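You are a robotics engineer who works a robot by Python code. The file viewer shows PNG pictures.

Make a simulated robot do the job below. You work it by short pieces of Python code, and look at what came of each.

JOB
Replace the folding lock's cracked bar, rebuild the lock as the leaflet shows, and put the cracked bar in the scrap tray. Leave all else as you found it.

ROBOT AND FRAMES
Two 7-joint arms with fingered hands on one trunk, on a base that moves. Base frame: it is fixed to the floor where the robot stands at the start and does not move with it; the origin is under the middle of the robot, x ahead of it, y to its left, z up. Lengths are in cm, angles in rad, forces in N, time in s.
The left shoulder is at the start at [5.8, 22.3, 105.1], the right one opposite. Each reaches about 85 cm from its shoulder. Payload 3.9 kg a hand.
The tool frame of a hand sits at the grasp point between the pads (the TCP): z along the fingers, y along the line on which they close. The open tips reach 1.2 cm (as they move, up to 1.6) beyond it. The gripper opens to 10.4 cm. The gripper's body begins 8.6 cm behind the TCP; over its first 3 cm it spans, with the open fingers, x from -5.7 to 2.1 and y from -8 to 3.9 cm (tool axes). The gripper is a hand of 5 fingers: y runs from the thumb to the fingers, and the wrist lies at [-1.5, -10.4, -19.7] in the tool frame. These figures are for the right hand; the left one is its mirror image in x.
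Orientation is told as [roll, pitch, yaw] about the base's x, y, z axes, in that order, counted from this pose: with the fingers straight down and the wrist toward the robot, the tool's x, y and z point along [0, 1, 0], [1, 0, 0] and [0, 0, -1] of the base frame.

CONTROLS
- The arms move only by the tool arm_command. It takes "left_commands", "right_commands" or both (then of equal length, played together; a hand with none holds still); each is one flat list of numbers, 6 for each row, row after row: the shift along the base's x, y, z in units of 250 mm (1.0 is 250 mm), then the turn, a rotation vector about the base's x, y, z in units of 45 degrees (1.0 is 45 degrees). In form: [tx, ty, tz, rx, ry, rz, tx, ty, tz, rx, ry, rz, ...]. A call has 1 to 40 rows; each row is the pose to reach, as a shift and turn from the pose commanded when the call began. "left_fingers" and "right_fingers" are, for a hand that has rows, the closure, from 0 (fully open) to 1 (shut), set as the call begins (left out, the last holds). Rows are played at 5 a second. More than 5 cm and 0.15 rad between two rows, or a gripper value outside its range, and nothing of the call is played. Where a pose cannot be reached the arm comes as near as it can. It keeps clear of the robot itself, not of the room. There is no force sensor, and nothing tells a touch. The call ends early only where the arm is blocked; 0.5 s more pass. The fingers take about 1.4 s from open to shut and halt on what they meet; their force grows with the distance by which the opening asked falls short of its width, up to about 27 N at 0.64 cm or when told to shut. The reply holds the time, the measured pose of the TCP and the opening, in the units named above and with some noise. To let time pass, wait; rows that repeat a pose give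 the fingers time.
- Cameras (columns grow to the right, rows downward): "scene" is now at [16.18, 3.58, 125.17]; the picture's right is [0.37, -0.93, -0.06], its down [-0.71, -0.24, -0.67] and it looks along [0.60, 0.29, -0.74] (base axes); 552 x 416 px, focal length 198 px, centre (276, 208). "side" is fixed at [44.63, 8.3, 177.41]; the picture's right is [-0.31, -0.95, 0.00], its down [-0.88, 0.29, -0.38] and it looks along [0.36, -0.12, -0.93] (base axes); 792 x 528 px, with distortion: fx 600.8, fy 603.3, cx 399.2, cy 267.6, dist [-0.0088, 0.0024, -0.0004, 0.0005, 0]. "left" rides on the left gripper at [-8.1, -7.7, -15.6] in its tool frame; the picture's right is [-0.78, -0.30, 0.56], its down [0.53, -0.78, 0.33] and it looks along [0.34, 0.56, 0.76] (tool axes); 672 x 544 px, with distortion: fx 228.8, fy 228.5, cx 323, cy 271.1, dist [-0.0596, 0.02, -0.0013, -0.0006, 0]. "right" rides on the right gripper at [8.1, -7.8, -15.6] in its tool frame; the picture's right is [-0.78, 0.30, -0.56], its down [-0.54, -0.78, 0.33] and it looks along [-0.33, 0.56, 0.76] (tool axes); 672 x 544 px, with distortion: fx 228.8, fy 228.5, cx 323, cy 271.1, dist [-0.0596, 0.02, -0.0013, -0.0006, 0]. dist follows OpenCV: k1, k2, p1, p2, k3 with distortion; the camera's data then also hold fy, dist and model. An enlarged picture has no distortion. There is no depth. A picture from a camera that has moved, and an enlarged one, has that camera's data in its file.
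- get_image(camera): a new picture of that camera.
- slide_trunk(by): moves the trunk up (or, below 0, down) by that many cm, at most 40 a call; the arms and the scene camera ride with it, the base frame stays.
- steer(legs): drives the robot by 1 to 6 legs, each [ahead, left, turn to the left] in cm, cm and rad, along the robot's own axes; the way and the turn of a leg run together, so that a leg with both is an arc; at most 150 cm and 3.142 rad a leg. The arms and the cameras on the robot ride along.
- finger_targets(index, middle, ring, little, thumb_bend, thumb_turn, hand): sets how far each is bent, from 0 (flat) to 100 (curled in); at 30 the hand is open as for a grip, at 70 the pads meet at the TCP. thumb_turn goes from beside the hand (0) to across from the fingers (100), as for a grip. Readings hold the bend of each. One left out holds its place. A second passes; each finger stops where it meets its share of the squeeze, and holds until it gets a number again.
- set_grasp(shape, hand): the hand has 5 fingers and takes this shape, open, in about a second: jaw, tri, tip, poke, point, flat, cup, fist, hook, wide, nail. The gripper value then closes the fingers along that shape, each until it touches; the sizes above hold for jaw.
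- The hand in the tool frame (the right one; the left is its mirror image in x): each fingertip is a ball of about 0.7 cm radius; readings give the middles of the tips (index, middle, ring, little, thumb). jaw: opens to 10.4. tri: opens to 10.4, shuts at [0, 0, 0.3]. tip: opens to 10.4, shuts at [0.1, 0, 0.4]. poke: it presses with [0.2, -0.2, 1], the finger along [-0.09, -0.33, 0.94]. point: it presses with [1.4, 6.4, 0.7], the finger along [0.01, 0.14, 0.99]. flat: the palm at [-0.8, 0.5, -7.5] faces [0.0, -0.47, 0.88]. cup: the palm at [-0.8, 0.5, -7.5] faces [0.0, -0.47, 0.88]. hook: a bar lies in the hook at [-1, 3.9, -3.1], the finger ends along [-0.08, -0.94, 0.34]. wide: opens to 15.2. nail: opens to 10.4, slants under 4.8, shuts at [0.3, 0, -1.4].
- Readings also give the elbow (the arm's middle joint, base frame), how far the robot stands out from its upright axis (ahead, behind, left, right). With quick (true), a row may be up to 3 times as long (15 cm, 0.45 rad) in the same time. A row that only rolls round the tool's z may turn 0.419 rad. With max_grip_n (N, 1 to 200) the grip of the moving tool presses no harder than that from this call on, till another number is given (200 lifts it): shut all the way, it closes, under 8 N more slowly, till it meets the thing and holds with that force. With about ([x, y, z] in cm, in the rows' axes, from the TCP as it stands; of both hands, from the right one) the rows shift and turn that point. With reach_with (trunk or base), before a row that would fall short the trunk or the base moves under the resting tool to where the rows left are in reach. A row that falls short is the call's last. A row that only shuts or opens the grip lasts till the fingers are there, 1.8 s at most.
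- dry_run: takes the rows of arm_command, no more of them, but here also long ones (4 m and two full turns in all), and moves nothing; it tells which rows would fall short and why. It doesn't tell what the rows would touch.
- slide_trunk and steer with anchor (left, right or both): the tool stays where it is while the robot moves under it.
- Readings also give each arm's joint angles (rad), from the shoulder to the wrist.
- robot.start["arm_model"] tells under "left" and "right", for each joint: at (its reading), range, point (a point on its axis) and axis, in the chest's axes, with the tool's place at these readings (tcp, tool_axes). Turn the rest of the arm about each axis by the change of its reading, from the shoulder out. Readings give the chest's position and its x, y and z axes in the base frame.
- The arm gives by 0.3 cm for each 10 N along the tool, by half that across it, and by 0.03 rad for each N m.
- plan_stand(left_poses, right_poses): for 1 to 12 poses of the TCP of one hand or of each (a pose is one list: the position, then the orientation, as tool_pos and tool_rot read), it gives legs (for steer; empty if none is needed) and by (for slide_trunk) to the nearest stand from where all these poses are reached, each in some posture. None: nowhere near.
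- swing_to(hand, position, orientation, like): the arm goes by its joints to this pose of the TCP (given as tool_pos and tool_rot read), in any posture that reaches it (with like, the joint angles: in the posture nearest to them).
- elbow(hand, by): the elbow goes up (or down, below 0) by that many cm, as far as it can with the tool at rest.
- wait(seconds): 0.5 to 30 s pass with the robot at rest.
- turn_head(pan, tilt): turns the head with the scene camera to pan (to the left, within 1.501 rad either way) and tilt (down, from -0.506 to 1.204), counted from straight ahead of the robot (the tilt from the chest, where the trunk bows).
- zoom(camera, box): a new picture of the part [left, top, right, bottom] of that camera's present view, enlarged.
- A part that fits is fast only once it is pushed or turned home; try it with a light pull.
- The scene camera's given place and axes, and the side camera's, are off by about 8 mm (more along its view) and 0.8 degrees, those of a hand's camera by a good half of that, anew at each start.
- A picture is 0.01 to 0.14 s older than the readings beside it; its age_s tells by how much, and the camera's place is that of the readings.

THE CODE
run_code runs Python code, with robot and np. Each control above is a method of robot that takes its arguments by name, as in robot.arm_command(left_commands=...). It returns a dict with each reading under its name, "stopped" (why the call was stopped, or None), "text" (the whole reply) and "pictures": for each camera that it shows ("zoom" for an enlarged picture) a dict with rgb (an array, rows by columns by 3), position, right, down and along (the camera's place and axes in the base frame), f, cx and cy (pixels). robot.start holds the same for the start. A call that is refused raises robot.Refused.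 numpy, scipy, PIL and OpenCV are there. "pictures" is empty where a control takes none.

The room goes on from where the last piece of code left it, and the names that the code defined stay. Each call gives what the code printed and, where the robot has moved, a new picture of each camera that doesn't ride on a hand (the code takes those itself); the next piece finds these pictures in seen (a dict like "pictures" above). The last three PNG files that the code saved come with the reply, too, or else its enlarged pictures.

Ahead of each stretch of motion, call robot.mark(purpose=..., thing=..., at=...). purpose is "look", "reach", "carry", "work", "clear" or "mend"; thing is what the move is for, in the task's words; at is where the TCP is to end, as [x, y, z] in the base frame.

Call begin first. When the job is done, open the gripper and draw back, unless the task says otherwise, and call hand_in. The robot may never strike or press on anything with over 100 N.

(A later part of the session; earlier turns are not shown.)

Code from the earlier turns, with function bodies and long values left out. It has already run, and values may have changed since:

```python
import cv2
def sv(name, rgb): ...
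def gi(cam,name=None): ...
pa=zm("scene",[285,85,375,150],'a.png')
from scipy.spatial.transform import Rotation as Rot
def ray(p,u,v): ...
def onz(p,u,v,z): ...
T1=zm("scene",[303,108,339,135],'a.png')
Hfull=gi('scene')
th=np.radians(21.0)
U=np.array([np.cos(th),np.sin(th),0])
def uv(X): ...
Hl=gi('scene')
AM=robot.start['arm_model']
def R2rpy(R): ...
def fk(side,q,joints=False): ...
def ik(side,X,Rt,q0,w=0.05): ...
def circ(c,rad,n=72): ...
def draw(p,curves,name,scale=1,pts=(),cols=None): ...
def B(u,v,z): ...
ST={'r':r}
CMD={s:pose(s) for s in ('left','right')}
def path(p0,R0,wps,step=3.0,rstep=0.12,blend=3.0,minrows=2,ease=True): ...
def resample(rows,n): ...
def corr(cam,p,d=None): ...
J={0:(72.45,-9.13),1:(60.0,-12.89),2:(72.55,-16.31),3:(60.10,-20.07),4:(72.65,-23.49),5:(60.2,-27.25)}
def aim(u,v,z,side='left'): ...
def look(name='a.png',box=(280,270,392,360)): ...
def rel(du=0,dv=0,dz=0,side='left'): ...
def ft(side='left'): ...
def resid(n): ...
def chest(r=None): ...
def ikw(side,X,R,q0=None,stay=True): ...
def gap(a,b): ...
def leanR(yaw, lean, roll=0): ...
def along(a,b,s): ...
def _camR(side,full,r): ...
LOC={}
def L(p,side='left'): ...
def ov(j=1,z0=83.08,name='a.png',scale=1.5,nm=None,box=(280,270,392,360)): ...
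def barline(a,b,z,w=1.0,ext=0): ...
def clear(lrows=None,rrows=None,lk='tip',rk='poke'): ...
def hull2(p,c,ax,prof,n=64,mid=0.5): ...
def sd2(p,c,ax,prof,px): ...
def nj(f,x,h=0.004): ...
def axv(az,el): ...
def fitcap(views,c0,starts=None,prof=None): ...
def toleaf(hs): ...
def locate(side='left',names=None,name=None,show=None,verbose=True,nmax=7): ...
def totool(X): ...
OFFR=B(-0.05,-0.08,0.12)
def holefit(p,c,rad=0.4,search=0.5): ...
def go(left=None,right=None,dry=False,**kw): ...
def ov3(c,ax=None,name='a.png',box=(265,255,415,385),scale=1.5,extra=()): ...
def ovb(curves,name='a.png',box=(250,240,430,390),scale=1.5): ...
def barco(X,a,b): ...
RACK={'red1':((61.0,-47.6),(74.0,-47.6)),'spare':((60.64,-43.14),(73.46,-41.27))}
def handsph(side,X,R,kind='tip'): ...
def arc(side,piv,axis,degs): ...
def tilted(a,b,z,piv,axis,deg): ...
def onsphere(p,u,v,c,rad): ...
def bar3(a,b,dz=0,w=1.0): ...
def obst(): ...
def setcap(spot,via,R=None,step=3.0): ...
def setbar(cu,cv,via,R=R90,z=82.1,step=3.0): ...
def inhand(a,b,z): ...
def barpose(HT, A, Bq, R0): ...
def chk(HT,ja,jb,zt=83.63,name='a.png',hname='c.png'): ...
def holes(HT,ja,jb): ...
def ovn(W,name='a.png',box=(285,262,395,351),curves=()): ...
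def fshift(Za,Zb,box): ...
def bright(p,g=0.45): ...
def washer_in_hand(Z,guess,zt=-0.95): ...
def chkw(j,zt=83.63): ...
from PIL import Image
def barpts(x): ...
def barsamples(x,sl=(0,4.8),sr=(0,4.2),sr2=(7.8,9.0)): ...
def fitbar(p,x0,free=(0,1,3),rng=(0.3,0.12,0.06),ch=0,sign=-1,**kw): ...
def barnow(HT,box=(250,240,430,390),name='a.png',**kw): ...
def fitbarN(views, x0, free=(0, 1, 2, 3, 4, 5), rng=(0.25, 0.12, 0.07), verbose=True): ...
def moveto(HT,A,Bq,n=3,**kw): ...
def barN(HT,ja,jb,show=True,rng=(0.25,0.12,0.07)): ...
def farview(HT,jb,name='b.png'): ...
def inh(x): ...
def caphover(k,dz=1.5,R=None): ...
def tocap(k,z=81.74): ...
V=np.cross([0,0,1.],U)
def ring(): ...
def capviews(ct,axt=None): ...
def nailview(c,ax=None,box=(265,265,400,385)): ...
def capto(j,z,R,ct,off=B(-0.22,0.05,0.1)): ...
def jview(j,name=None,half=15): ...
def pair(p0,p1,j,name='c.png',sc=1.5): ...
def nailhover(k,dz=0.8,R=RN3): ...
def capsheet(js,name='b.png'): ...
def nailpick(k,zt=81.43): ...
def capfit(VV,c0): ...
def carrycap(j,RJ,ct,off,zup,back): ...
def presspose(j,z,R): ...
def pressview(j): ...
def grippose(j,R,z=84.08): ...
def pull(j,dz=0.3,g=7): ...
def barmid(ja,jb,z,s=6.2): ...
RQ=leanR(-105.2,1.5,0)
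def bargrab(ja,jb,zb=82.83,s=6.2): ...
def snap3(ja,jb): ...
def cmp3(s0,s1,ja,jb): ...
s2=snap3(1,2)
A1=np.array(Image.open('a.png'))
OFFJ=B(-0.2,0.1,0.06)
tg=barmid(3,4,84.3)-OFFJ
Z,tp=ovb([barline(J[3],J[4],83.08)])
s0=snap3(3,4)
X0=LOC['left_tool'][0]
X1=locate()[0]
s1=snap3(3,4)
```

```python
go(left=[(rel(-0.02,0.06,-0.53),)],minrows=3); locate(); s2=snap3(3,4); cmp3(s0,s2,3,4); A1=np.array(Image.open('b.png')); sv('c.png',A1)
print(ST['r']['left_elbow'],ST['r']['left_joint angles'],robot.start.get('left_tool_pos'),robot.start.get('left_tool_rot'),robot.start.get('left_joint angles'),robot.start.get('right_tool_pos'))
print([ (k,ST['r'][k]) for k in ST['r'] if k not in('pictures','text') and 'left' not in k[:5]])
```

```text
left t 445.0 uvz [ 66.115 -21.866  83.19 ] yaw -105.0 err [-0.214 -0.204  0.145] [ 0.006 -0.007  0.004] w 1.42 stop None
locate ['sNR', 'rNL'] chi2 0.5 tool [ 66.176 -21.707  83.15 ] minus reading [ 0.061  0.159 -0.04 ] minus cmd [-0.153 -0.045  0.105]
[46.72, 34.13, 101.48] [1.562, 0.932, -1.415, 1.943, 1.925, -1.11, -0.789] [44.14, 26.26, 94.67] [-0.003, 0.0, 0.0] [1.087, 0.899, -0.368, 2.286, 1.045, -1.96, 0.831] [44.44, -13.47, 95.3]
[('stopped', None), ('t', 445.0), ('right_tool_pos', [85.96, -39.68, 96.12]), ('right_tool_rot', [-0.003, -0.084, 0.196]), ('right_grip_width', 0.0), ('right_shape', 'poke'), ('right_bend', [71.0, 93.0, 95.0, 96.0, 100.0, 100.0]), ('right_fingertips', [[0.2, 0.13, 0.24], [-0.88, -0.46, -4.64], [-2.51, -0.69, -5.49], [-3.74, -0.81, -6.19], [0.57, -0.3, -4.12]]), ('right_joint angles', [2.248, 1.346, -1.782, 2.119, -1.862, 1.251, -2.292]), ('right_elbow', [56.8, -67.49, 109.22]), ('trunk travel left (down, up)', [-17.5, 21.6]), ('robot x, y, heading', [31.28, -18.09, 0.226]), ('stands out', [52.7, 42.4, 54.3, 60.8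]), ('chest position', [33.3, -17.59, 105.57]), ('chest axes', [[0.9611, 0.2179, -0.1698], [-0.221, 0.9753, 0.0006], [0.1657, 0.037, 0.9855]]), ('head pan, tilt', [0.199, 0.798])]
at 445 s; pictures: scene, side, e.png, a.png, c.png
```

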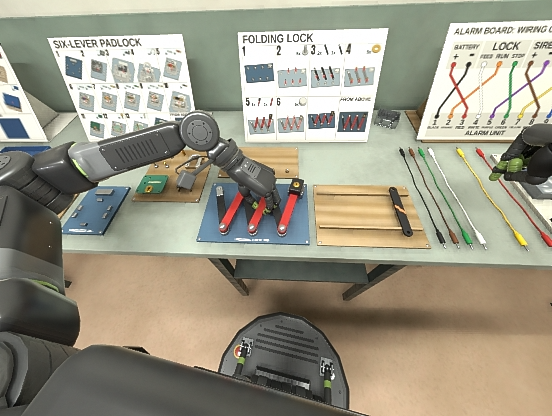

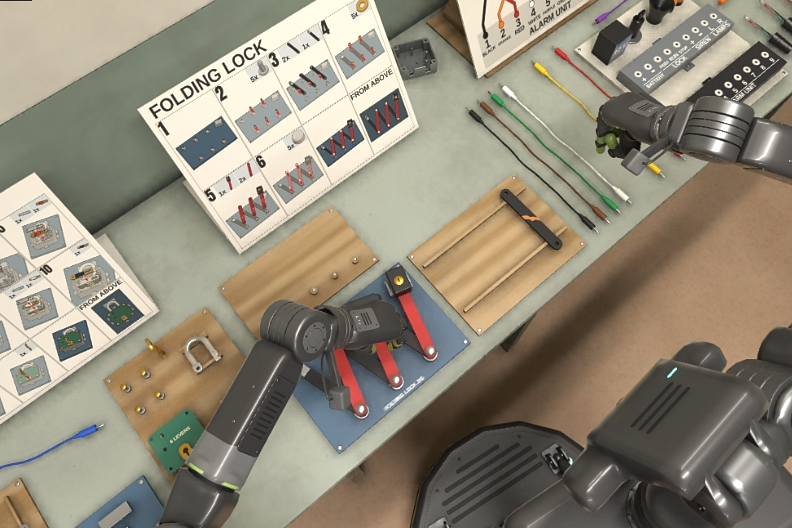

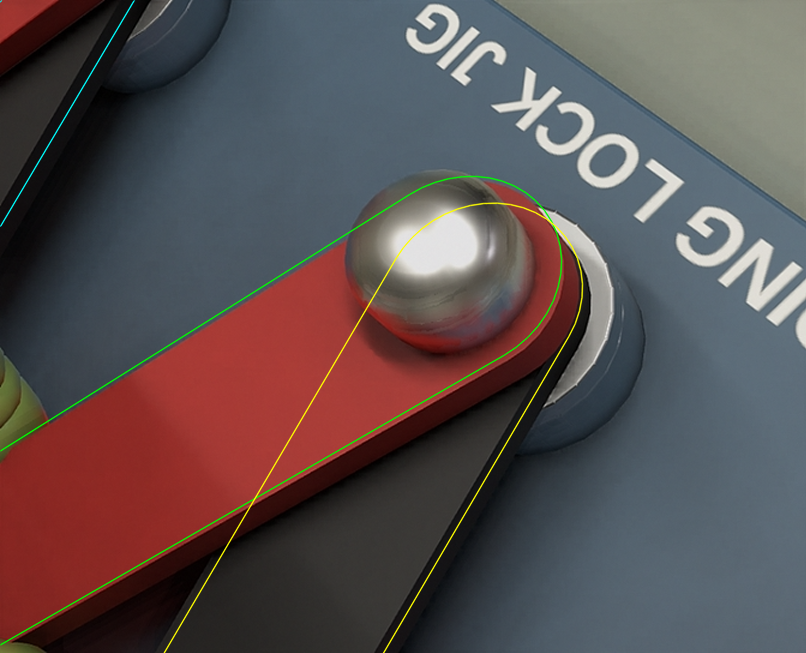

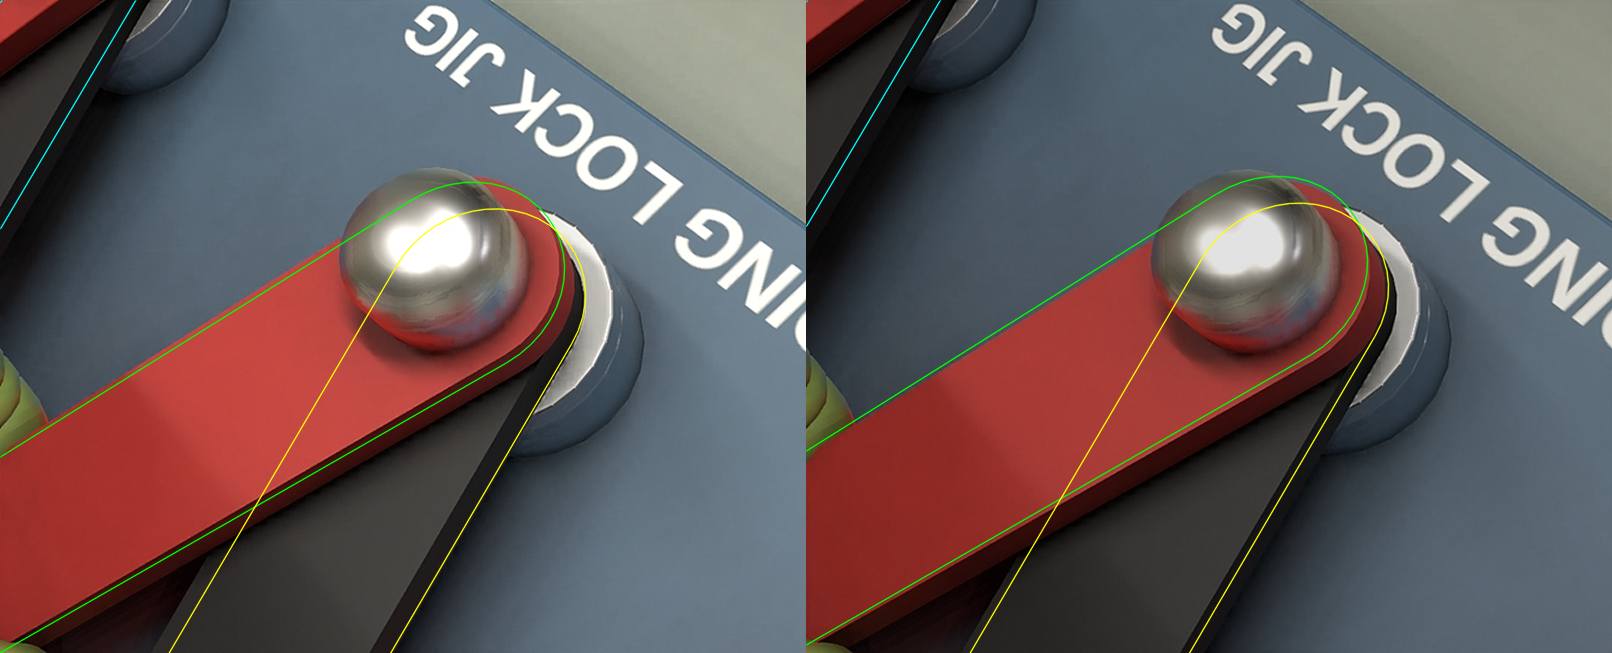

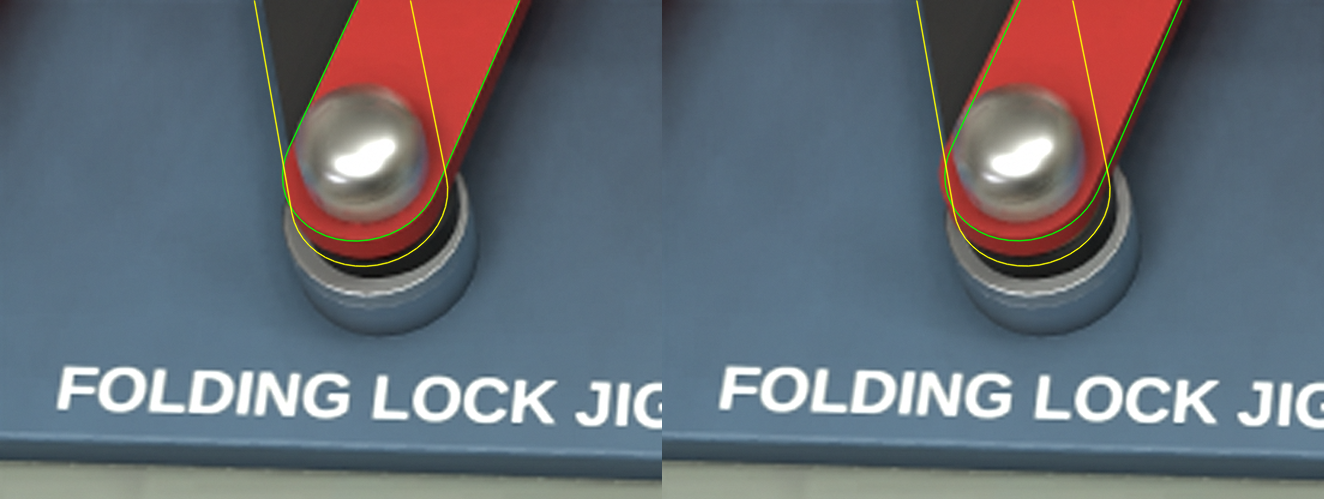

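```python
import os
fs=sorted([(os.path.getmtime(f),f) for f in os.listdir('.') if f.endswith('.png')]); print([f for _,f in fs])
pics={k:v for k,v in globals().items() if isinstance(v,dict) and 'rgb' in v}
for k,v in pics.items(): print(k,v['rgb'].shape,np.round(uv(np.array(v['position'],float)),0),np.round(uv(np.array(v['along'],float)),2),round(v['f']))
```

```text
['d.png', 'b.png', 'e.png', 'a.png', 'c.png']
p (544, 672, 3) [ 68.  -5. 100.] [ 0.19 -0.64 -0.75] 1446
pa (416, 552, 3) [ 15.  -9. 126.] [ 0.55 -0.53 -0.65] 1213
S0 (524, 792, 3) [ 45.  -8. 177.] [ 0.29 -0.24 -0.93] 1539
L0 (544, 672, 3) [ 40.   4. 110.] [ 0.64  0.11 -0.76] 564
A (544, 672, 3) [ 32. -18. 111.] [ 0.4  -0.51 -0.76] 2384
T1 (416, 552, 3) [ 15.  -9. 126.] [ 0.55 -0.53 -0.65] 3032
Hfull (416, 552, 3) [ 15.  -9. 126.] [ 0.55 -0.53 -0.65] 198
Rfull (544, 672, 3) [ 32. -18. 111.] [ 0.4  -0.51 -0.76] 229
Lfull (544, 672, 3) [ 40.   4. 110.] [ 0.64  0.11 -0.76] 229
Sfull (528, 792, 3) [ 45.  -8. 177.] [ 0.29 -0.24 -0.93] 601
St (416, 552, 3) [ 16.  -2. 125.] [ 0.67  0.05 -0.74] 198
Hl (416, 552, 3) [ 14.   5. 128.] [ 0.51  0.68 -0.53] 198
ps (524, 792, 3) [ 45.  -8. 178.] [ 0.29 -0.24 -0.93] 9408
q (416, 552, 3) [ 38. -29. 126.] [ 0.56  0.06 -0.83] 3164
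Z (544, 672, 3) [ 60. -12.  98.] [ 0.18 -0.64 -0.75] 808
Z2 (416, 552, 3) [ 38. -28. 124.] [ 0.57  0.06 -0.82] 2272
Zc (544, 672, 3) [ 50. -12.  96.] [ 0.87 -0.03 -0.49] 1687
Hf (416, 552, 3) [ 39. -29. 124.] [ 0.57  0.06 -0.82] 198
Zh (416, 552, 3) [ 39. -29. 124.] [ 0.57  0.06 -0.82] 2729
pz (544, 672, 3) [ 54.  -4. 102.] [ 0.17 -0.62 -0.76] 1342
ph (416, 552, 3) [ 38. -29. 126.] [ 0.56  0.06 -0.83] 3164
pA (544, 672, 3) [ 32. -18. 111.] [ 0.39 -0.51 -0.77] 2384
p0 (416, 552, 3) [ 38. -29. 125.] [ 0.55  0.06 -0.83] 3164
Lf (544, 672, 3) [ 63. -60.  97.] [ 0.69 -0.01 -0.72] 229
pr (544, 672, 3) [ 52. -27.  97.] [ 0.7   0.43 -0.56] 1362
z1 (544, 672, 3) [ 54.  -3. 100.] [ 0.18 -0.62 -0.76] 973
z2 (416, 552, 3) [ 39. -29. 124.] [ 0.57  0.06 -0.82] 992
z3 (544, 672, 3) [ 58. -39. 111.] [ 0.5  -0.41 -0.76] 833
fl (544, 672, 3) [ 32. -18. 111.] [ 0.4  -0.51 -0.76] 229
zr (544, 672, 3) [ 53. -21.  97.] [ 0.71  0.43 -0.56] 1353
zh (416, 552, 3) [ 38. -29. 124.] [ 0.57  0.06 -0.82] 1185
Zs (524, 792, 3) [ 45.  -8. 177.] [ 0.29 -0.24 -0.93] 7904
ps_ (524, 792, 3) [ 45.  -8. 178.] [ 0.29 -0.24 -0.93] 1894
Za (544, 672, 3) [ 63. -60.  97.] [ 0.69 -0.01 -0.72] 1379
Zb (544, 672, 3) [ 51. -61.  97.] [ 0.64  0.06 -0.76] 1379
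Zl (544, 672, 3) [ 65.  -7. 101.] [ 0.27 -0.62 -0.73] 3050
ph_ (416, 552, 3) [ 38. -29. 126.] [ 0.56  0.06 -0.83] 827
Zp (544, 672, 3) [ 60. -12.  97.] [ 0.49 -0.45 -0.75] 1307
Zq (544, 672, 3) [78. -8. 97.] [ 0.32 -0.58 -0.75] 690
Rf (544, 672, 3) [ 59. -58. 111.] [ 0.56 -0.43 -0.71] 229
Zr2 (544, 672, 3) [ 52. -28.  97.] [ 0.71  0.43 -0.56] 1360
Zh2 (416, 552, 3) [ 39. -28. 124.] [ 0.57  0.06 -0.82] 3164
phh (416, 552, 3) [ 38. -28. 125.] [ 0.55  0.06 -0.83] 1436
Zh4 (416, 552, 3) [ 39. -28. 124.] [ 0.57  0.06 -0.82] 3164
zoomR (544, 672, 3) [ 59. -58. 111.] [ 0.56 -0.43 -0.71] 550
Zj (416, 552, 3) [ 39. -29. 124.] [ 0.57  0.06 -0.82] 1136
Z0 (544, 672, 3) [ 58. -35.  97.] [ 0.42 -0.52 -0.74] 808
Zi (544, 672, 3) [ 51. -61.  97.] [ 0.64  0.06 -0.76] 3410
Zt (544, 672, 3) [ 63. -60.  98.] [ 0.67  0.   -0.74] 1807
S (528, 792, 3) [ 45.  -8. 177.] [ 0.29 -0.24 -0.93] 601
p1 (416, 552, 3) [ 38. -29. 125.] [ 0.55  0.06 -0.83] 3164
pb (544, 672, 3) [ 68.  -6. 100.] [ 0.19 -0.63 -0.75] 1446
p4 (544, 672, 3) [ 68. -13. 100.] [ 0.19 -0.64 -0.75] 1446
ph4 (416, 552, 3) [ 38. -29. 126.] [ 0.56  0.06 -0.83] 3164
at 445 s; pictures: none, as the robot has not moved
```

```python
sv('a.png',cv2.resize(Hfull['rgb'],None,fx=2,fy=2,interpolation=cv2.INTER_CUBIC))
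sv('b.png',np.hstack([cv2.resize(T1['rgb'],None,fx=1.3,fy=1.3),cv2.resize(pa['rgb'],None,fx=1.3,fy=1.3)]))
sv('c.png',cv2.resize(Hl['rgb'],None,fx=2,fy=2,interpolation=cv2.INTER_CUBIC))
```

```text
at 445 s; pictures: a.png, b.png, c.png
```

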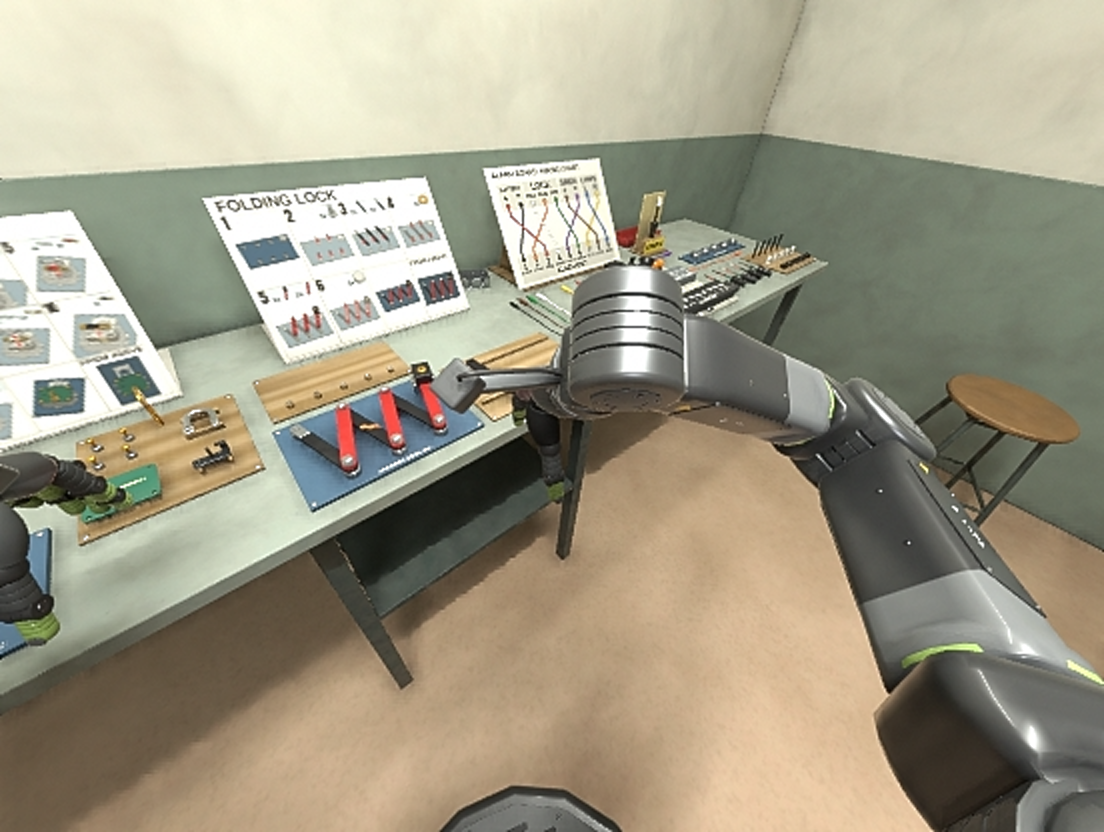

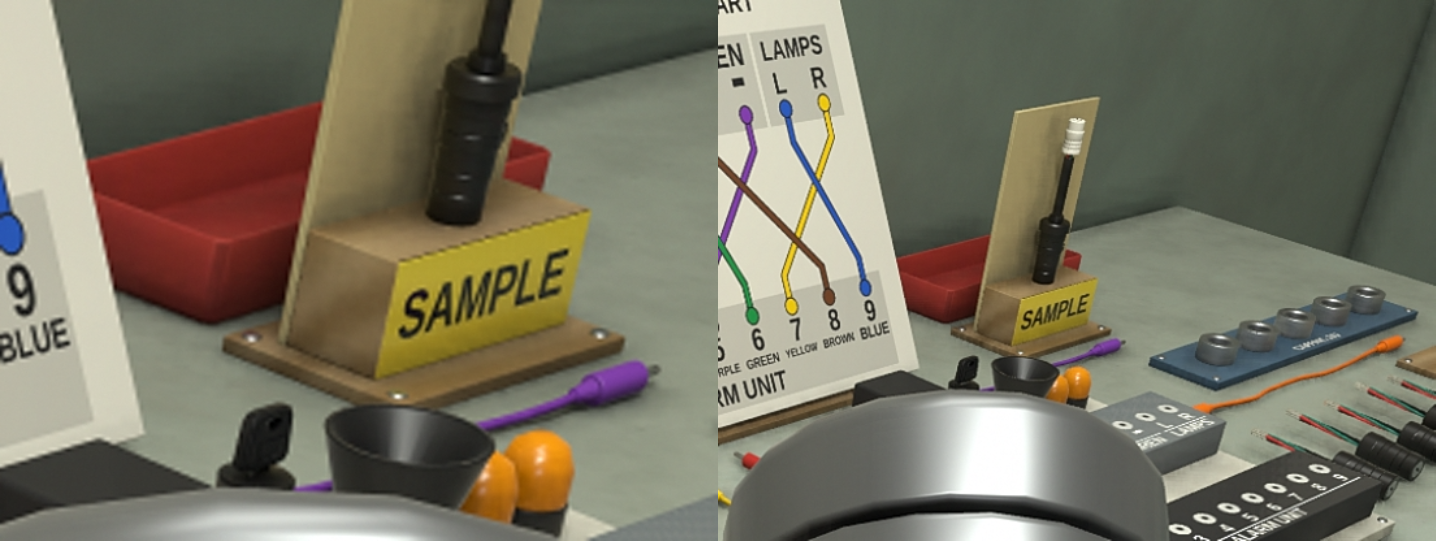

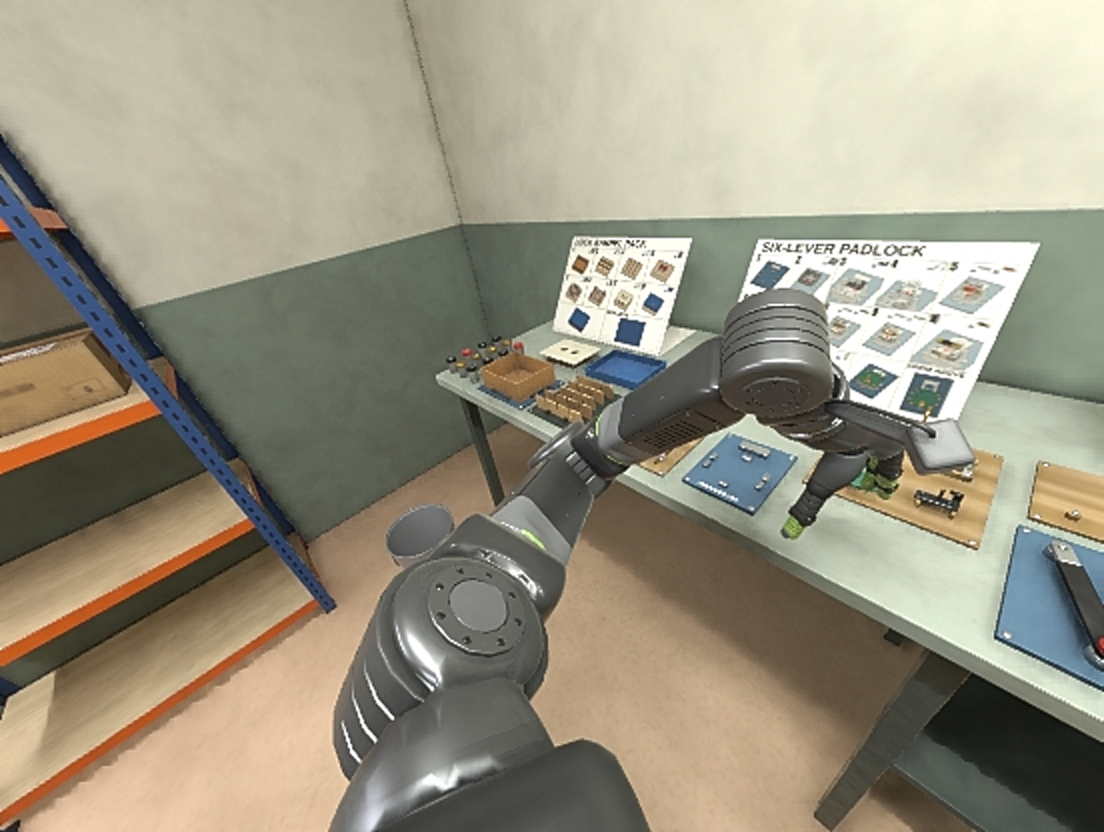

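```python
t1=corr('scene',T1); pa_=corr('scene',pa)
def vert(p,base,px):  # height of pixel px above ground point base
    o,d=ray(p,*px); s=np.dot((base-o)[:2],d[:2])/np.dot(d[:2],d[:2]); return uv(o+s*d)
k=1.3
c0=onz(t1,215/k,322/k,80); print('tray FL foot',uv(c0),'rim',vert(t1,c0,(218/k,240/k)))
for nm,px in (('FL',(218,240)),('BL',(88,162)),('FR',(550,152))): print(nm,uv(onz(t1,px[0]/k,px[1]/k,84.0)))
for nm,px in (('base BL',(222,338)),('base FL',(397,408)),('base FR',(626,337)),('board L foot',(281,345)),('block FL foot',(377,380)),('block FR foot',(570,322))): print(nm,uv(onz(t1,px[0]/k,px[1]/k,81.0)))
b0=onz(t1,281/k,345/k,81.0); print('board top',vert(pa_,b0,((1016-718)/k,112/k))); 
zt=vert(pa_,b0,((1016-718)/k,112/k))[2]; print('board top R',uv(onz(pa_,(1100-718)/k,98/k,zt)))
print('bench back right',uv(onz(pa_,(1180-718)/k,207/k,80)))
def rpy(R): return [float(v) for v in R2rpy(R)]
for side,yaw,lean in (('right',0,0),('right',25,0),('right',25,-20),('right',25,20),('left',0,0),('left',25,0),('right',0,-25)):
    ps_=[[float(v) for v in B(111.5,-138,z)]+rpy(leanR(yaw,lean,0)) for z in (83,90)]
    try:
        r=robot.plan_stand(**{side+'_poses':ps_}); print(side,yaw,lean,r['text'][:300].replace('\n',' | '))
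    except Exception as e: print(side,yaw,lean,'ERR',e)
```

```text
tray FL foot [ 105.486 -125.567   80.   ] rim [ 105.813 -125.311   82.774]
FL [ 103.292 -122.102   84.   ]
BL [ 111.511 -124.379   84.   ]
FR [ 103.631 -141.033   84.   ]
base BL [ 102.329 -122.074   81.   ]
base FL [  94.576 -122.202   81.   ]
base FR [  94.796 -135.2     81.   ]
board L foot [ 100.765 -123.4     81.   ]
block FL foot [  96.702 -123.71    81.   ]
block FR foot [  96.857 -134.648   81.   ]
board top [ 100.81  -123.366   98.147]
board top R [ 100.758 -134.234   98.147]
bench back right [ 117.251 -177.804   80.   ]
right 0 0 legs: [[37.5, -75.0, 0.0]] | by: 0.0
right 25 0 legs: [[37.5, -75.0, 0.0], [0.0, 0.0, 0.262]] | by: 0.0
right 25 -20 legs: [[45.0, -75.0, 0.0], [0.0, 0.0, 0.524]] | by: 20.0
right 25 20 legs: [[37.5, -75.0, 0.0]] | by: 0.0
left 0 0 legs: [[37.5, -97.5, 0.0], [0.0, 0.0, -0.262]] | by: 0.0
left 25 0 legs: [[37.5, -97.5, 0.0], [0.0, 0.0, -0.262]] | by: 0.0
right 0 -25 legs: [[45.0, -75.0, 0.0], [0.0, 0.0, 0.524]] | by: 20.0
at 445 s; pictures: scene, side
```

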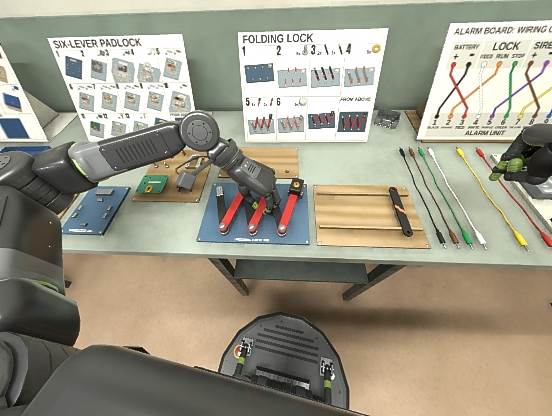

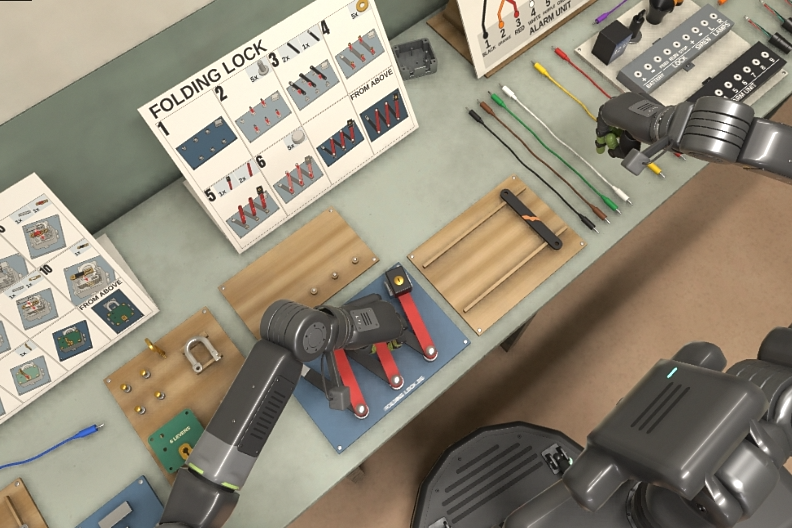

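```python
Lq=gi('left'); pl=corr('left',Lq)
edge=np.array([B(54.5,v,80) for v in np.linspace(-120,0,60)])
axis=np.array([B(22.7,-28.1,z) for z in np.linspace(0,110,30)])
draw(pl,[edge[-45:],axis],'a.png',1.7,pts=[B(22.7,-28.1,z) for z in (30,60,76,90,105)])
S=gi('side'); ps=corr('side',S); draw(ps,[axis,circ(B(22.7,-28.1,22),29)],'b.png',1.5,pts=[B(22.7,-28.1,z) for z in (30,60,76,90,105)])
```

```text
code17:9: RuntimeWarning: invalid value encountered in cast
  cv2.polylines(im,[np.round((q-0.5)*16).astype(np.int32)],False,cols[i%len(cols)],1,cv2.LINE_AA,4)
at 445 s; pictures: a.png, b.png
```

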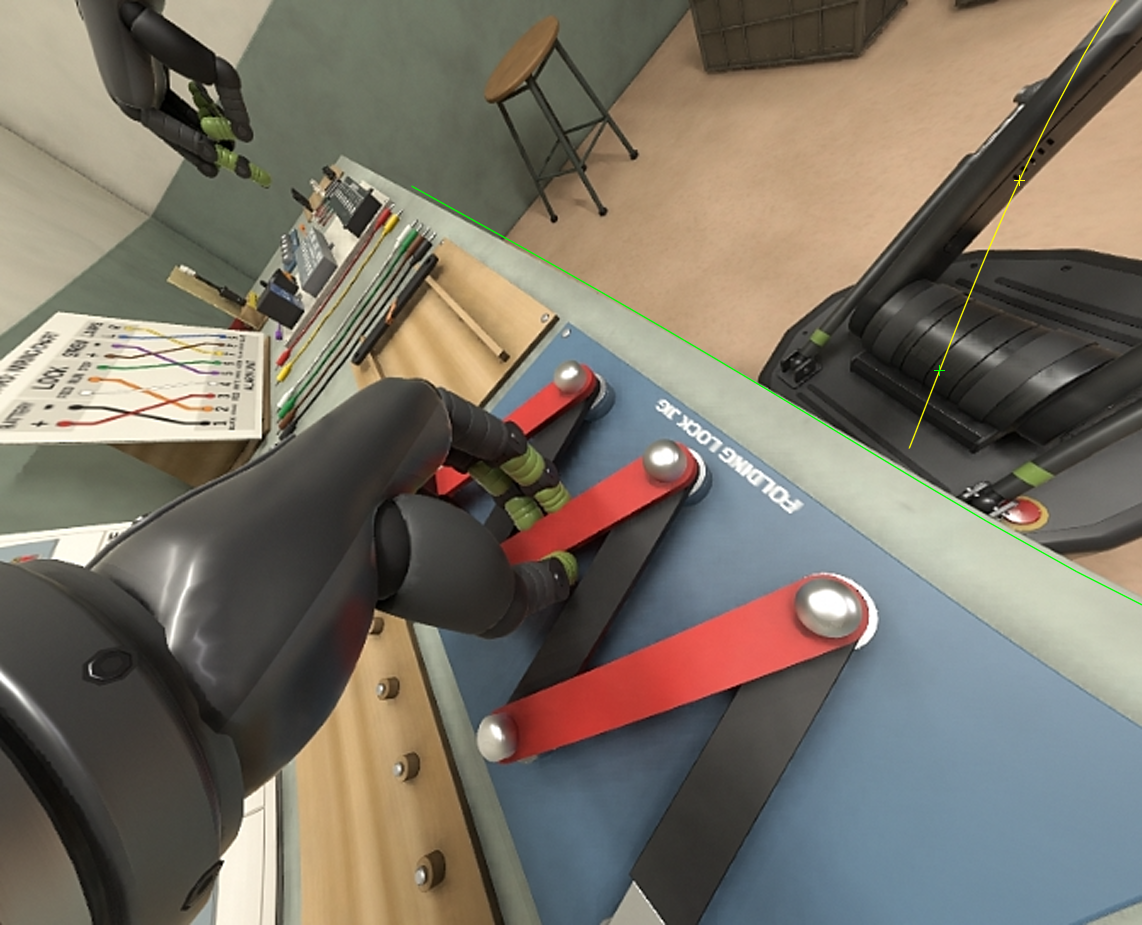

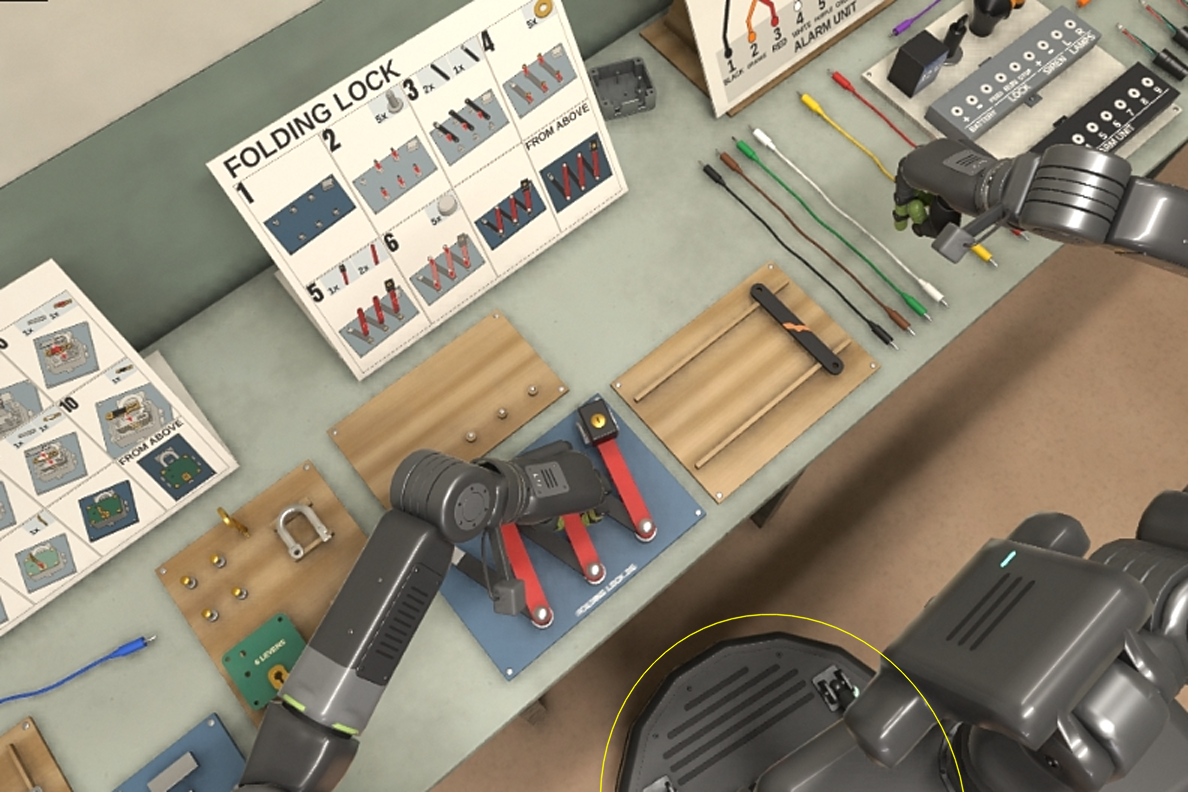

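```python
def uvv(X): X=np.atleast_2d(X); return np.c_[X@U,X@V,X[:,2]]
def boxd(P,lo,hi): return np.linalg.norm(np.maximum(np.maximum(np.array(lo)-P,P-np.array(hi)),0),axis=1)
OBS={'board':((100.5,-134.3,80),(101.2,-123.3,98.2)),'plug':((97,-131,80),(100.5,-127,97)),'block':((96.7,-134.7,80),(100.8,-123.7,85.5)),'chart':((92,-118,80),(116,-76,114)),'wall':((120,-300,0),(130,0,300))}
def chest_at(ub,vb,hd,dz=0,pitch=9.8,ahead=2.0):
    a=th+np.radians(hd); Ca=Rot.from_euler('zy',[0,0]).as_matrix(); Ca=Rot.from_rotvec([0,0,a]).as_matrix()@Rot.from_rotvec([0,np.radians(pitch),0]).as_matrix()
    return B(ub,vb,105.6+dz)+ahead*np.array([np.cos(a),np.sin(a),0]),Ca
def armsph(side,X,R,Cp,Ca,q0):
    q,e,mg=ik(side,Ca.T@(X-Cp),Ca.T@R,q0); pts=[Ca@p+Cp for p in fk(side,q,True)[2]]
    C,r=handsph(side,X,R,'tri'); t=np.linspace(0,1,8)[:,None]
    C=np.vstack([C,pts[3]+(pts[5]-pts[3])*t,pts[1]+(pts[3]-pts[1])*t]); r=np.r_[r,np.linspace(6.5,4.3,8),np.full(8,6.5)]
    return uvv(C),r,q,e,mg,pts
def clr(C,r): return {k:float((boxd(C,*b)-r).min()) for k,b in OBS.items()}
Q0={'right':np.array([0.8,0.3,0,0.8,-1.0,0.8,-1.0]),'left':np.array([0.8,0.3,0,0.8,1.0,-0.8,1.0])}
Q0={'right':np.array(AM['right']['at']),'left':np.array(AM['left']['at'])}
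res=[]
for side in ('right','left'):
    sg=1 if side=='right' else -1
    for ub in (42,47):
        for vb,hd in (((-120,20),(-130,20),(-130,35),(-138,35)) if side=='right' else ((-138,-20),(-138,-35),(-130,-35))):
            for dz in (0,):
                Cp,Ca=chest_at(ub,vb,hd,dz)
                for yaw in (5,20):
                    for lean in (-15,0,15):
                        for roll in (0,13):
                            R=Rot.from_rotvec(np.radians(roll)*B(np.cos(np.radians(yaw)),np.sin(np.radians(yaw)),0)).as_matrix()@leanR(yaw,lean,0)
                            C,r,q,e,mg,pts=armsph(side,B(110.5,-136.8,82),R,Cp,Ca,Q0[side])
                            if e<0.05: c=clr(C,r); res.append((min(c.values()),side,ub,vb,hd,yaw,lean,roll,round(mg,2),round(q[3],2),min(c,key=c.get),uv(pts[5]).round(0).tolist(),uv(pts[3]).round(0).tolist()))
res.sort(key=lambda t:-t[0])
for s_ in ('right','left'):
    for ub in (42,47):
        for r_ in [t for t in res if t[1]==s_ and t[2]==ub][:7]: print(round(r_[0],1),r_[1:])
        print()
```

```text
3.1 ('right', 42, -120, 20, 5, -15, 13, np.float64(0.45), np.float64(1.37), 'wall', [106.0, -144.0, 103.0], [80.0, -160.0, 103.0])
3.1 ('right', 42, -130, 20, 5, -15, 13, np.float64(0.67), np.float64(1.37), 'wall', [106.0, -144.0, 103.0], [84.0, -164.0, 103.0])
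3.1 ('right', 42, -130, 35, 5, -15, 13, np.float64(0.72), np.float64(1.61), 'wall', [106.0, -144.0, 103.0], [85.0, -165.0, 103.0])
3.1 ('right', 42, -138, 35, 5, -15, 13, np.float64(0.85), np.float64(1.56), 'wall', [106.0, -144.0, 103.0], [89.0, -168.0, 103.0])
2.7 ('right', 42, -120, 20, 5, -15, 0, np.float64(0.56), np.float64(1.41), 'board', [106.0, -139.0, 104.0], [82.0, -158.0, 105.0])
2.7 ('right', 42, -130, 20, 5, -15, 0, np.float64(0.74), np.float64(1.35), 'board', [106.0, -139.0, 104.0], [86.0, -161.0, 106.0])
2.7 ('right', 42, -130, 35, 5, -15, 0, np.float64(0.69), np.float64(1.61), 'board', [106.0, -139.0, 104.0], [87.0, -163.0, 104.0])

3.1 ('right', 47, -120, 20, 5, -15, 13, np.float64(0.59), np.float64(1.62), 'wall', [106.0, -144.0, 103.0], [83.0, -163.0, 103.0])
3.1 ('right', 47, -130, 20, 5, -15, 13, np.float64(0.82), np.float64(1.62), 'wall', [106.0, -144.0, 103.0], [87.0, -167.0, 103.0])
3.1 ('right', 47, -130, 35, 5, -15, 13, np.float64(0.68), np.float64(1.83), 'wall', [106.0, -144.0, 103.0], [88.0, -168.0, 103.0])
3.1 ('right', 47, -138, 35, 5, -15, 13, np.float64(0.73), np.float64(1.79), 'wall', [106.0, -144.0, 103.0], [92.0, -171.0, 103.0])
2.7 ('right', 47, -120, 20, 5, -15, 0, np.float64(0.69), np.float64(1.65), 'board', [106.0, -139.0, 104.0], [85.0, -161.0, 105.0])
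2.7 ('right', 47, -130, 20, 5, -15, 0, np.float64(0.71), np.float64(1.6), 'board', [106.0, -139.0, 104.0], [89.0, -164.0, 106.0])
2.7 ('right', 47, -130, 35, 5, -15, 0, np.float64(0.64), np.float64(1.83), 'board', [106.0, -139.0, 104.0], [91.0, -165.0, 104.0])

-2.2 ('left', 42, -138, -20, 5, 15, 0, np.float64(0.58), np.float64(1.71), 'chart', [95.0, -137.0, 98.0], [85.0, -108.0, 99.0])
-2.3 ('left', 42, -138, -20, 20, -15, 13, np.float64(0.43), np.float64(1.04), 'chart', [107.0, -142.0, 104.0], [88.0, -118.0, 106.0])
-2.6 ('left', 42, -138, -20, 20, 15, 0, np.float64(0.41), np.float64(1.61), 'chart', [96.0, -141.0, 98.0], [87.0, -112.0, 102.0])
-2.6 ('left', 42, -138, -20, 20, 15, 13, np.float64(0.36), np.float64(1.48), 'chart', [97.0, -144.0, 98.0], [88.0, -116.0, 105.0])
-2.6 ('left', 42, -138, -20, 5, 15, 13, np.float64(0.47), np.float64(1.63), 'chart', [96.0, -140.0, 98.0], [87.0, -111.0, 101.0])
-2.8 ('left', 42, -138, -20, 20, 0, 13, np.float64(0.43), np.float64(1.3), 'chart', [102.0, -143.0, 102.0], [88.0, -117.0, 106.0])
-3.4 ('left', 42, -138, -20, 5, 0, 13, np.float64(0.51), np.float64(1.42), 'chart', [100.0, -141.0, 102.0], [87.0, -113.0, 105.0])

-5.4 ('left', 47, -138, -20, 5, 15, 0, np.float64(0.48), np.float64(1.9), 'chart', [95.0, -137.0, 98.0], [90.0, -107.0, 100.0])
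-6.2 ('left', 47, -138, -20, 5, 0, 0, np.float64(0.57), np.float64(1.75), 'chart', [100.0, -136.0, 102.0], [91.0, -107.0, 103.0])
-6.2 ('left', 47, -138, -20, 5, -15, 0, np.float64(0.59), np.float64(1.53), 'chart', [105.0, -136.0, 104.0], [91.0, -109.0, 105.0])
-6.2 ('left', 47, -138, -20, 20, -15, 0, np.float64(0.53), np.float64(1.51), 'chart', [105.0, -137.0, 104.0], [92.0, -110.0, 106.0])
-6.2 ('left', 47, -138, -20, 20, 0, 0, np.float64(0.46), np.float64(1.69), 'chart', [100.0, -139.0, 102.0], [92.0, -110.0, 106.0])
-6.2 ('left', 47, -138, -20, 5, 15, 13, np.float64(0.38), np.float64(1.82), 'chart', [96.0, -140.0, 98.0], [92.0, -111.0, 104.0])
-6.4 ('left', 47, -138, -20, 20, 15, 0, np.float64(0.33), np.float64(1.81), 'chart', [96.0, -141.0, 98.0], [92.0, -111.0, 104.0])
at 445 s; pictures: none, as the robot has not moved
```

```python
robot.mark(purpose='clear',thing='red bar 2',at=[float(v) for v in B(57,1.5,97)])
go(left=[(rel(0,0,0.08),)],minrows=2,lf=0.76)
ca,cb=[B(*h,82.0) for h in RACK['cracked']]; dC=(cb-ca)/np.linalg.norm(cb-ca); RK_=leanR(90.8,1.5,0)
print(uv(OFFR), uv(CMD['right'][0]))
tgR=(ca+cb)/2+np.array([0,0,3.6])-OFFR
lw=[(rel(0,0,3.5),),(B(62,-12,93),leanR(-85,1,0)),(B(57,1.5,97),leanR(-60,0,0))]
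rw=[(B(67,-61,90.5),leanR(65,2,0)),(tgR,RK_)]
lr=path(*CMD['left'],lw,step=2.6); rr=path(*CMD['right'],rw,step=2.6,rstep=0.13); print(len(lr),len(rr))
go(left=lr,right=rr,dry=True); print(clear(resample(lr,len(rr)) if len(lr)!=len(rr) else lr,rr,'tri','tri'))
```

```text
left t 446.8 uvz [ 66.145 -21.845  83.23 ] yaw -105.2 err [-0.184 -0.183  0.105] [ 0.007 -0.008 -0.   ] w 2.44 stop None
[-0.05 -0.08  0.12] [ 66. -68.  96.]
14 16
16 rows: right hand would fall short: row 6, 7, 8, 9, 10, 11, 12, 13, 14, 15, 16 (row 6: joint 7 at its end (1 is at the shoulder); short by 0.4 cm and 0.052 rad; another posture of the arm reaches the last pose; with reach_with the robot looks for a place from which the rows are in reach)
[36.3, 36.0, 36.4, 37.6, 39.1, 40.8, 41.5, 42.3, 43.4, 44.6, 45.9, 47.1, 48.3, 49.5, 50.4, 50.9]
at 447 s; pictures: scene, side
```

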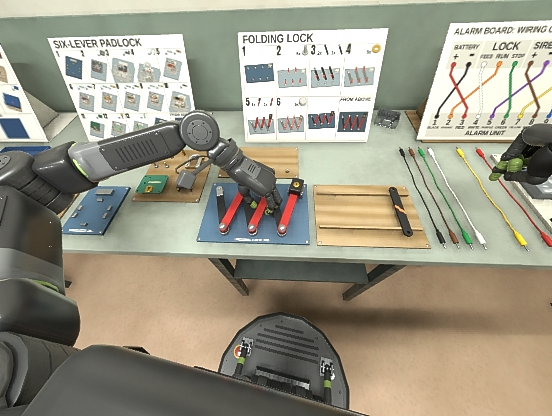

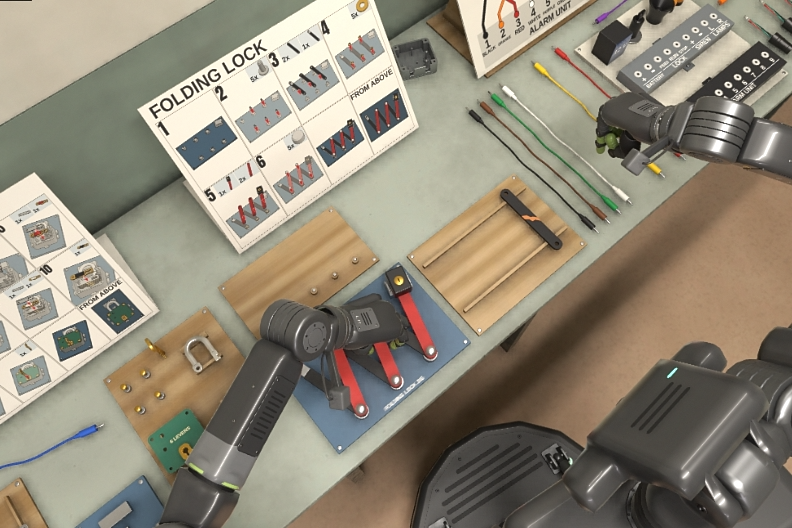

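```python
hf=corr('scene',Hfull)
cBR=onz(pa_,(918-718)/1.3,368/1.3,81.0); print('chart BR',uv(cBR),'BL',uv(onz(hf,516/2,290/2,81)))
def onv(p,px,v):
    o,d=ray(p,*px); s=(v-o@V)/(d@V); return uv(o+s*d)
print('chart TR',onv(hf,(598/2,158/2),cBR@V), 'edge pt',onv(pa_,((822-718)/1.3,0),cBR@V))
cb_=uv(cBR); ctp=onv(hf,(598/2,158/2),cBR@V)
chartP=np.array([[cb_[0]+(ctp[0]-cb_[0])*t,v,cb_[2]+(ctp[2]-cb_[2])*t] for t in np.linspace(0,1,25) for v in np.linspace(cb_[1],cb_[1]+36,25)])
from scipy.spatial import cKDTree
chT=cKDTree(chartP); OBS.pop('chart',None)
def clr(C,r):
    o={k:float((boxd(C,*b)-r).min()) for k,b in OBS.items()}; o['chart']=float((chT.query(C)[0]-r).min()); return o
res=[]
for ub in (34,40):
    for vb,hd in ((-138,-20),(-138,-35),(-145,-25),(-145,-10)):
        Cp,Ca=chest_at(ub,vb,hd,0)
        for yaw in (5,20):
            for lean in (-20,-10,0,15):
                for roll in (0,12):
                    R=Rot.from_rotvec(np.radians(roll)*B(np.cos(np.radians(yaw)),np.sin(np.radians(yaw)),0)).as_matrix()@leanR(yaw,lean,0)
                    C,r,q,e,mg,pts=armsph('left',B(110.0,-136.8,82),R,Cp,Ca,Q0['left'])
                    if e<0.05: c=clr(C,r); c.pop('wall'); res.append((min(c.values()),ub,vb,hd,yaw,lean,roll,float(round(mg,2)),float(round(q[3],2)),min(c,key=c.get),uv(pts[5]).round(0).tolist(),uv(pts[3]).round(0).tolist()))
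res.sort(key=lambda t:-t[0])
for r_ in res[:14]: print(round(r_[0],1),r_[1:])
```

```text
chart BR [  97.534 -112.605   81.   ] BL [ 97.152 -69.993  81.   ]
chart TR [ 112.825 -112.605  106.894] edge pt [ 113.181 -112.605  104.42 ]
3.0 (34, -145, -10, 20, 0, 12, 0.59, 0.69, 'board', [101.0, -143.0, 102.0], [76.0, -126.0, 102.0])
2.6 (34, -138, -20, 20, 15, 12, 0.49, 1.11, 'board', [96.0, -144.0, 98.0], [80.0, -119.0, 101.0])
2.6 (34, -145, -25, 20, 15, 12, 0.48, 1.39, 'board', [96.0, -144.0, 98.0], [80.0, -118.0, 101.0])
2.6 (34, -145, -10, 20, 15, 12, 0.58, 1.03, 'board', [96.0, -144.0, 98.0], [76.0, -122.0, 99.0])
2.4 (40, -145, -10, 20, 15, 12, 0.45, 1.37, 'plug', [96.0, -144.0, 98.0], [82.0, -118.0, 102.0])
2.2 (34, -138, -20, 20, 0, 12, 0.53, 0.84, 'board', [101.0, -143.0, 102.0], [80.0, -121.0, 103.0])
2.0 (34, -145, -25, 20, 0, 12, 0.52, 1.17, 'board', [101.0, -143.0, 102.0], [81.0, -120.0, 103.0])
1.8 (34, -145, -10, 5, -10, 12, 0.46, 0.49, 'board', [103.0, -140.0, 103.0], [76.0, -127.0, 103.0])
1.7 (40, -145, -10, 20, 0, 12, 0.51, 1.16, 'board', [101.0, -143.0, 102.0], [82.0, -119.0, 104.0])
1.6 (34, -138, -35, 20, 15, 12, 0.4, 1.45, 'plug', [96.0, -144.0, 98.0], [84.0, -117.0, 102.0])
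1.6 (34, -145, -10, 5, 0, 12, 0.7, 0.88, 'board', [100.0, -140.0, 102.0], [76.0, -122.0, 101.0])
1.6 (34, -138, -20, 20, -10, 12, 0.48, 0.52, 'board', [105.0, -142.0, 103.0], [79.0, -125.0, 103.0])
1.6 (40, -138, -35, 20, -20, 12, 0.4, 1.23, 'board', [108.0, -141.0, 104.0], [90.0, -117.0, 106.0])
1.5 (40, -145, -25, 20, -20, 12, 0.44, 1.14, 'board', [108.0, -141.0, 104.0], [87.0, -120.0, 106.0])
at 447 s; pictures: none, as the robot has not moved
```

```python
cm=(ca+cb)/2
for yaw,lean in ((-89.2,0),(-89.2,-15),(-89.2,-25),(90.8,1.5)):
    R=leanR(yaw,lean,0)
    for nm,q0 in (('same',ST['r']['right_joint angles']),('flip',[1.3,1.0,-1.0,2.1,1.2,-1.3,0.5]),('flip2',[1.3,1.0,-1.0,2.1,-2.0,1.3,2.2])):
        q,e,mg,pts=ikw('right',cm,R,q0); print(yaw,lean,nm,q.round(2),round(e,2),round(mg,2),uv(pts[3]).round(0))
for lean in (0,-15):
    R=leanR(-89.2,lean,0); go(right=[(B(67,-60,91),leanR(-70,lean,0)),(cm+[0,0,3],R),(cm,R)],dry=True)
```

```text
-89.2 0 same [ 2.11  0.52 -2.15  1.85 -1.67  1.69 -0.49] 0.0 0.32 [ 51. -70. 114.]
-89.2 0 flip [ 2.07  0.54 -2.1   1.85  1.45 -1.73  2.65] 0.0 0.27 [ 51. -70. 113.]
-89.2 0 flip2 [ 2.11  0.52 -2.15  1.85 -1.67  1.69 -0.49] 0.0 0.32 [ 51. -70. 114.]
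-89.2 -15 same [ 2.02  0.72 -1.97  1.86 -1.66  1.62 -0.63] 0.0 0.39 [ 47. -75. 111.]
-89.2 -15 flip [ 1.98  0.73 -1.92  1.86  1.46 -1.65  2.51] 0.0 0.35 [ 47. -75. 110.]
-89.2 -15 flip2 [ 2.02  0.72 -1.97  1.86 -1.66  1.62 -0.63] 0.0 0.39 [ 47. -75. 111.]
-89.2 -25 same [ 1.94  0.84 -1.85  1.85 -1.62  1.56 -0.73] 0.0 0.44 [ 45. -77. 109.]
-89.2 -25 flip [ 1.9   0.84 -1.81  1.85  1.5  -1.59  2.41] 0.0 0.42 [ 45. -77. 108.]
-89.2 -25 flip2 [ 1.94  0.84 -1.85  1.85 -1.62  1.56 -0.73] 0.0 0.44 [ 45. -77. 109.]
90.8 1.5 same [ 2.28  0.76 -2.57  2.16 -2.09  0.22 -3.  ] 17.0 0.0 [ 44. -76. 116.]
90.8 1.5 flip [ 1.4   0.94 -1.18  1.57  1.99 -1.4  -1.17] 0.0 0.61 [ 41. -79.  99.]
90.8 1.5 flip2 [ 1.61  0.97 -1.5   1.57 -1.01  1.28  1.9 ] 0.0 0.73 [ 41. -80. 102.]
15 rows: every row is in reach
15 rows: every row is in reach
at 447 s; pictures: scene, side
```

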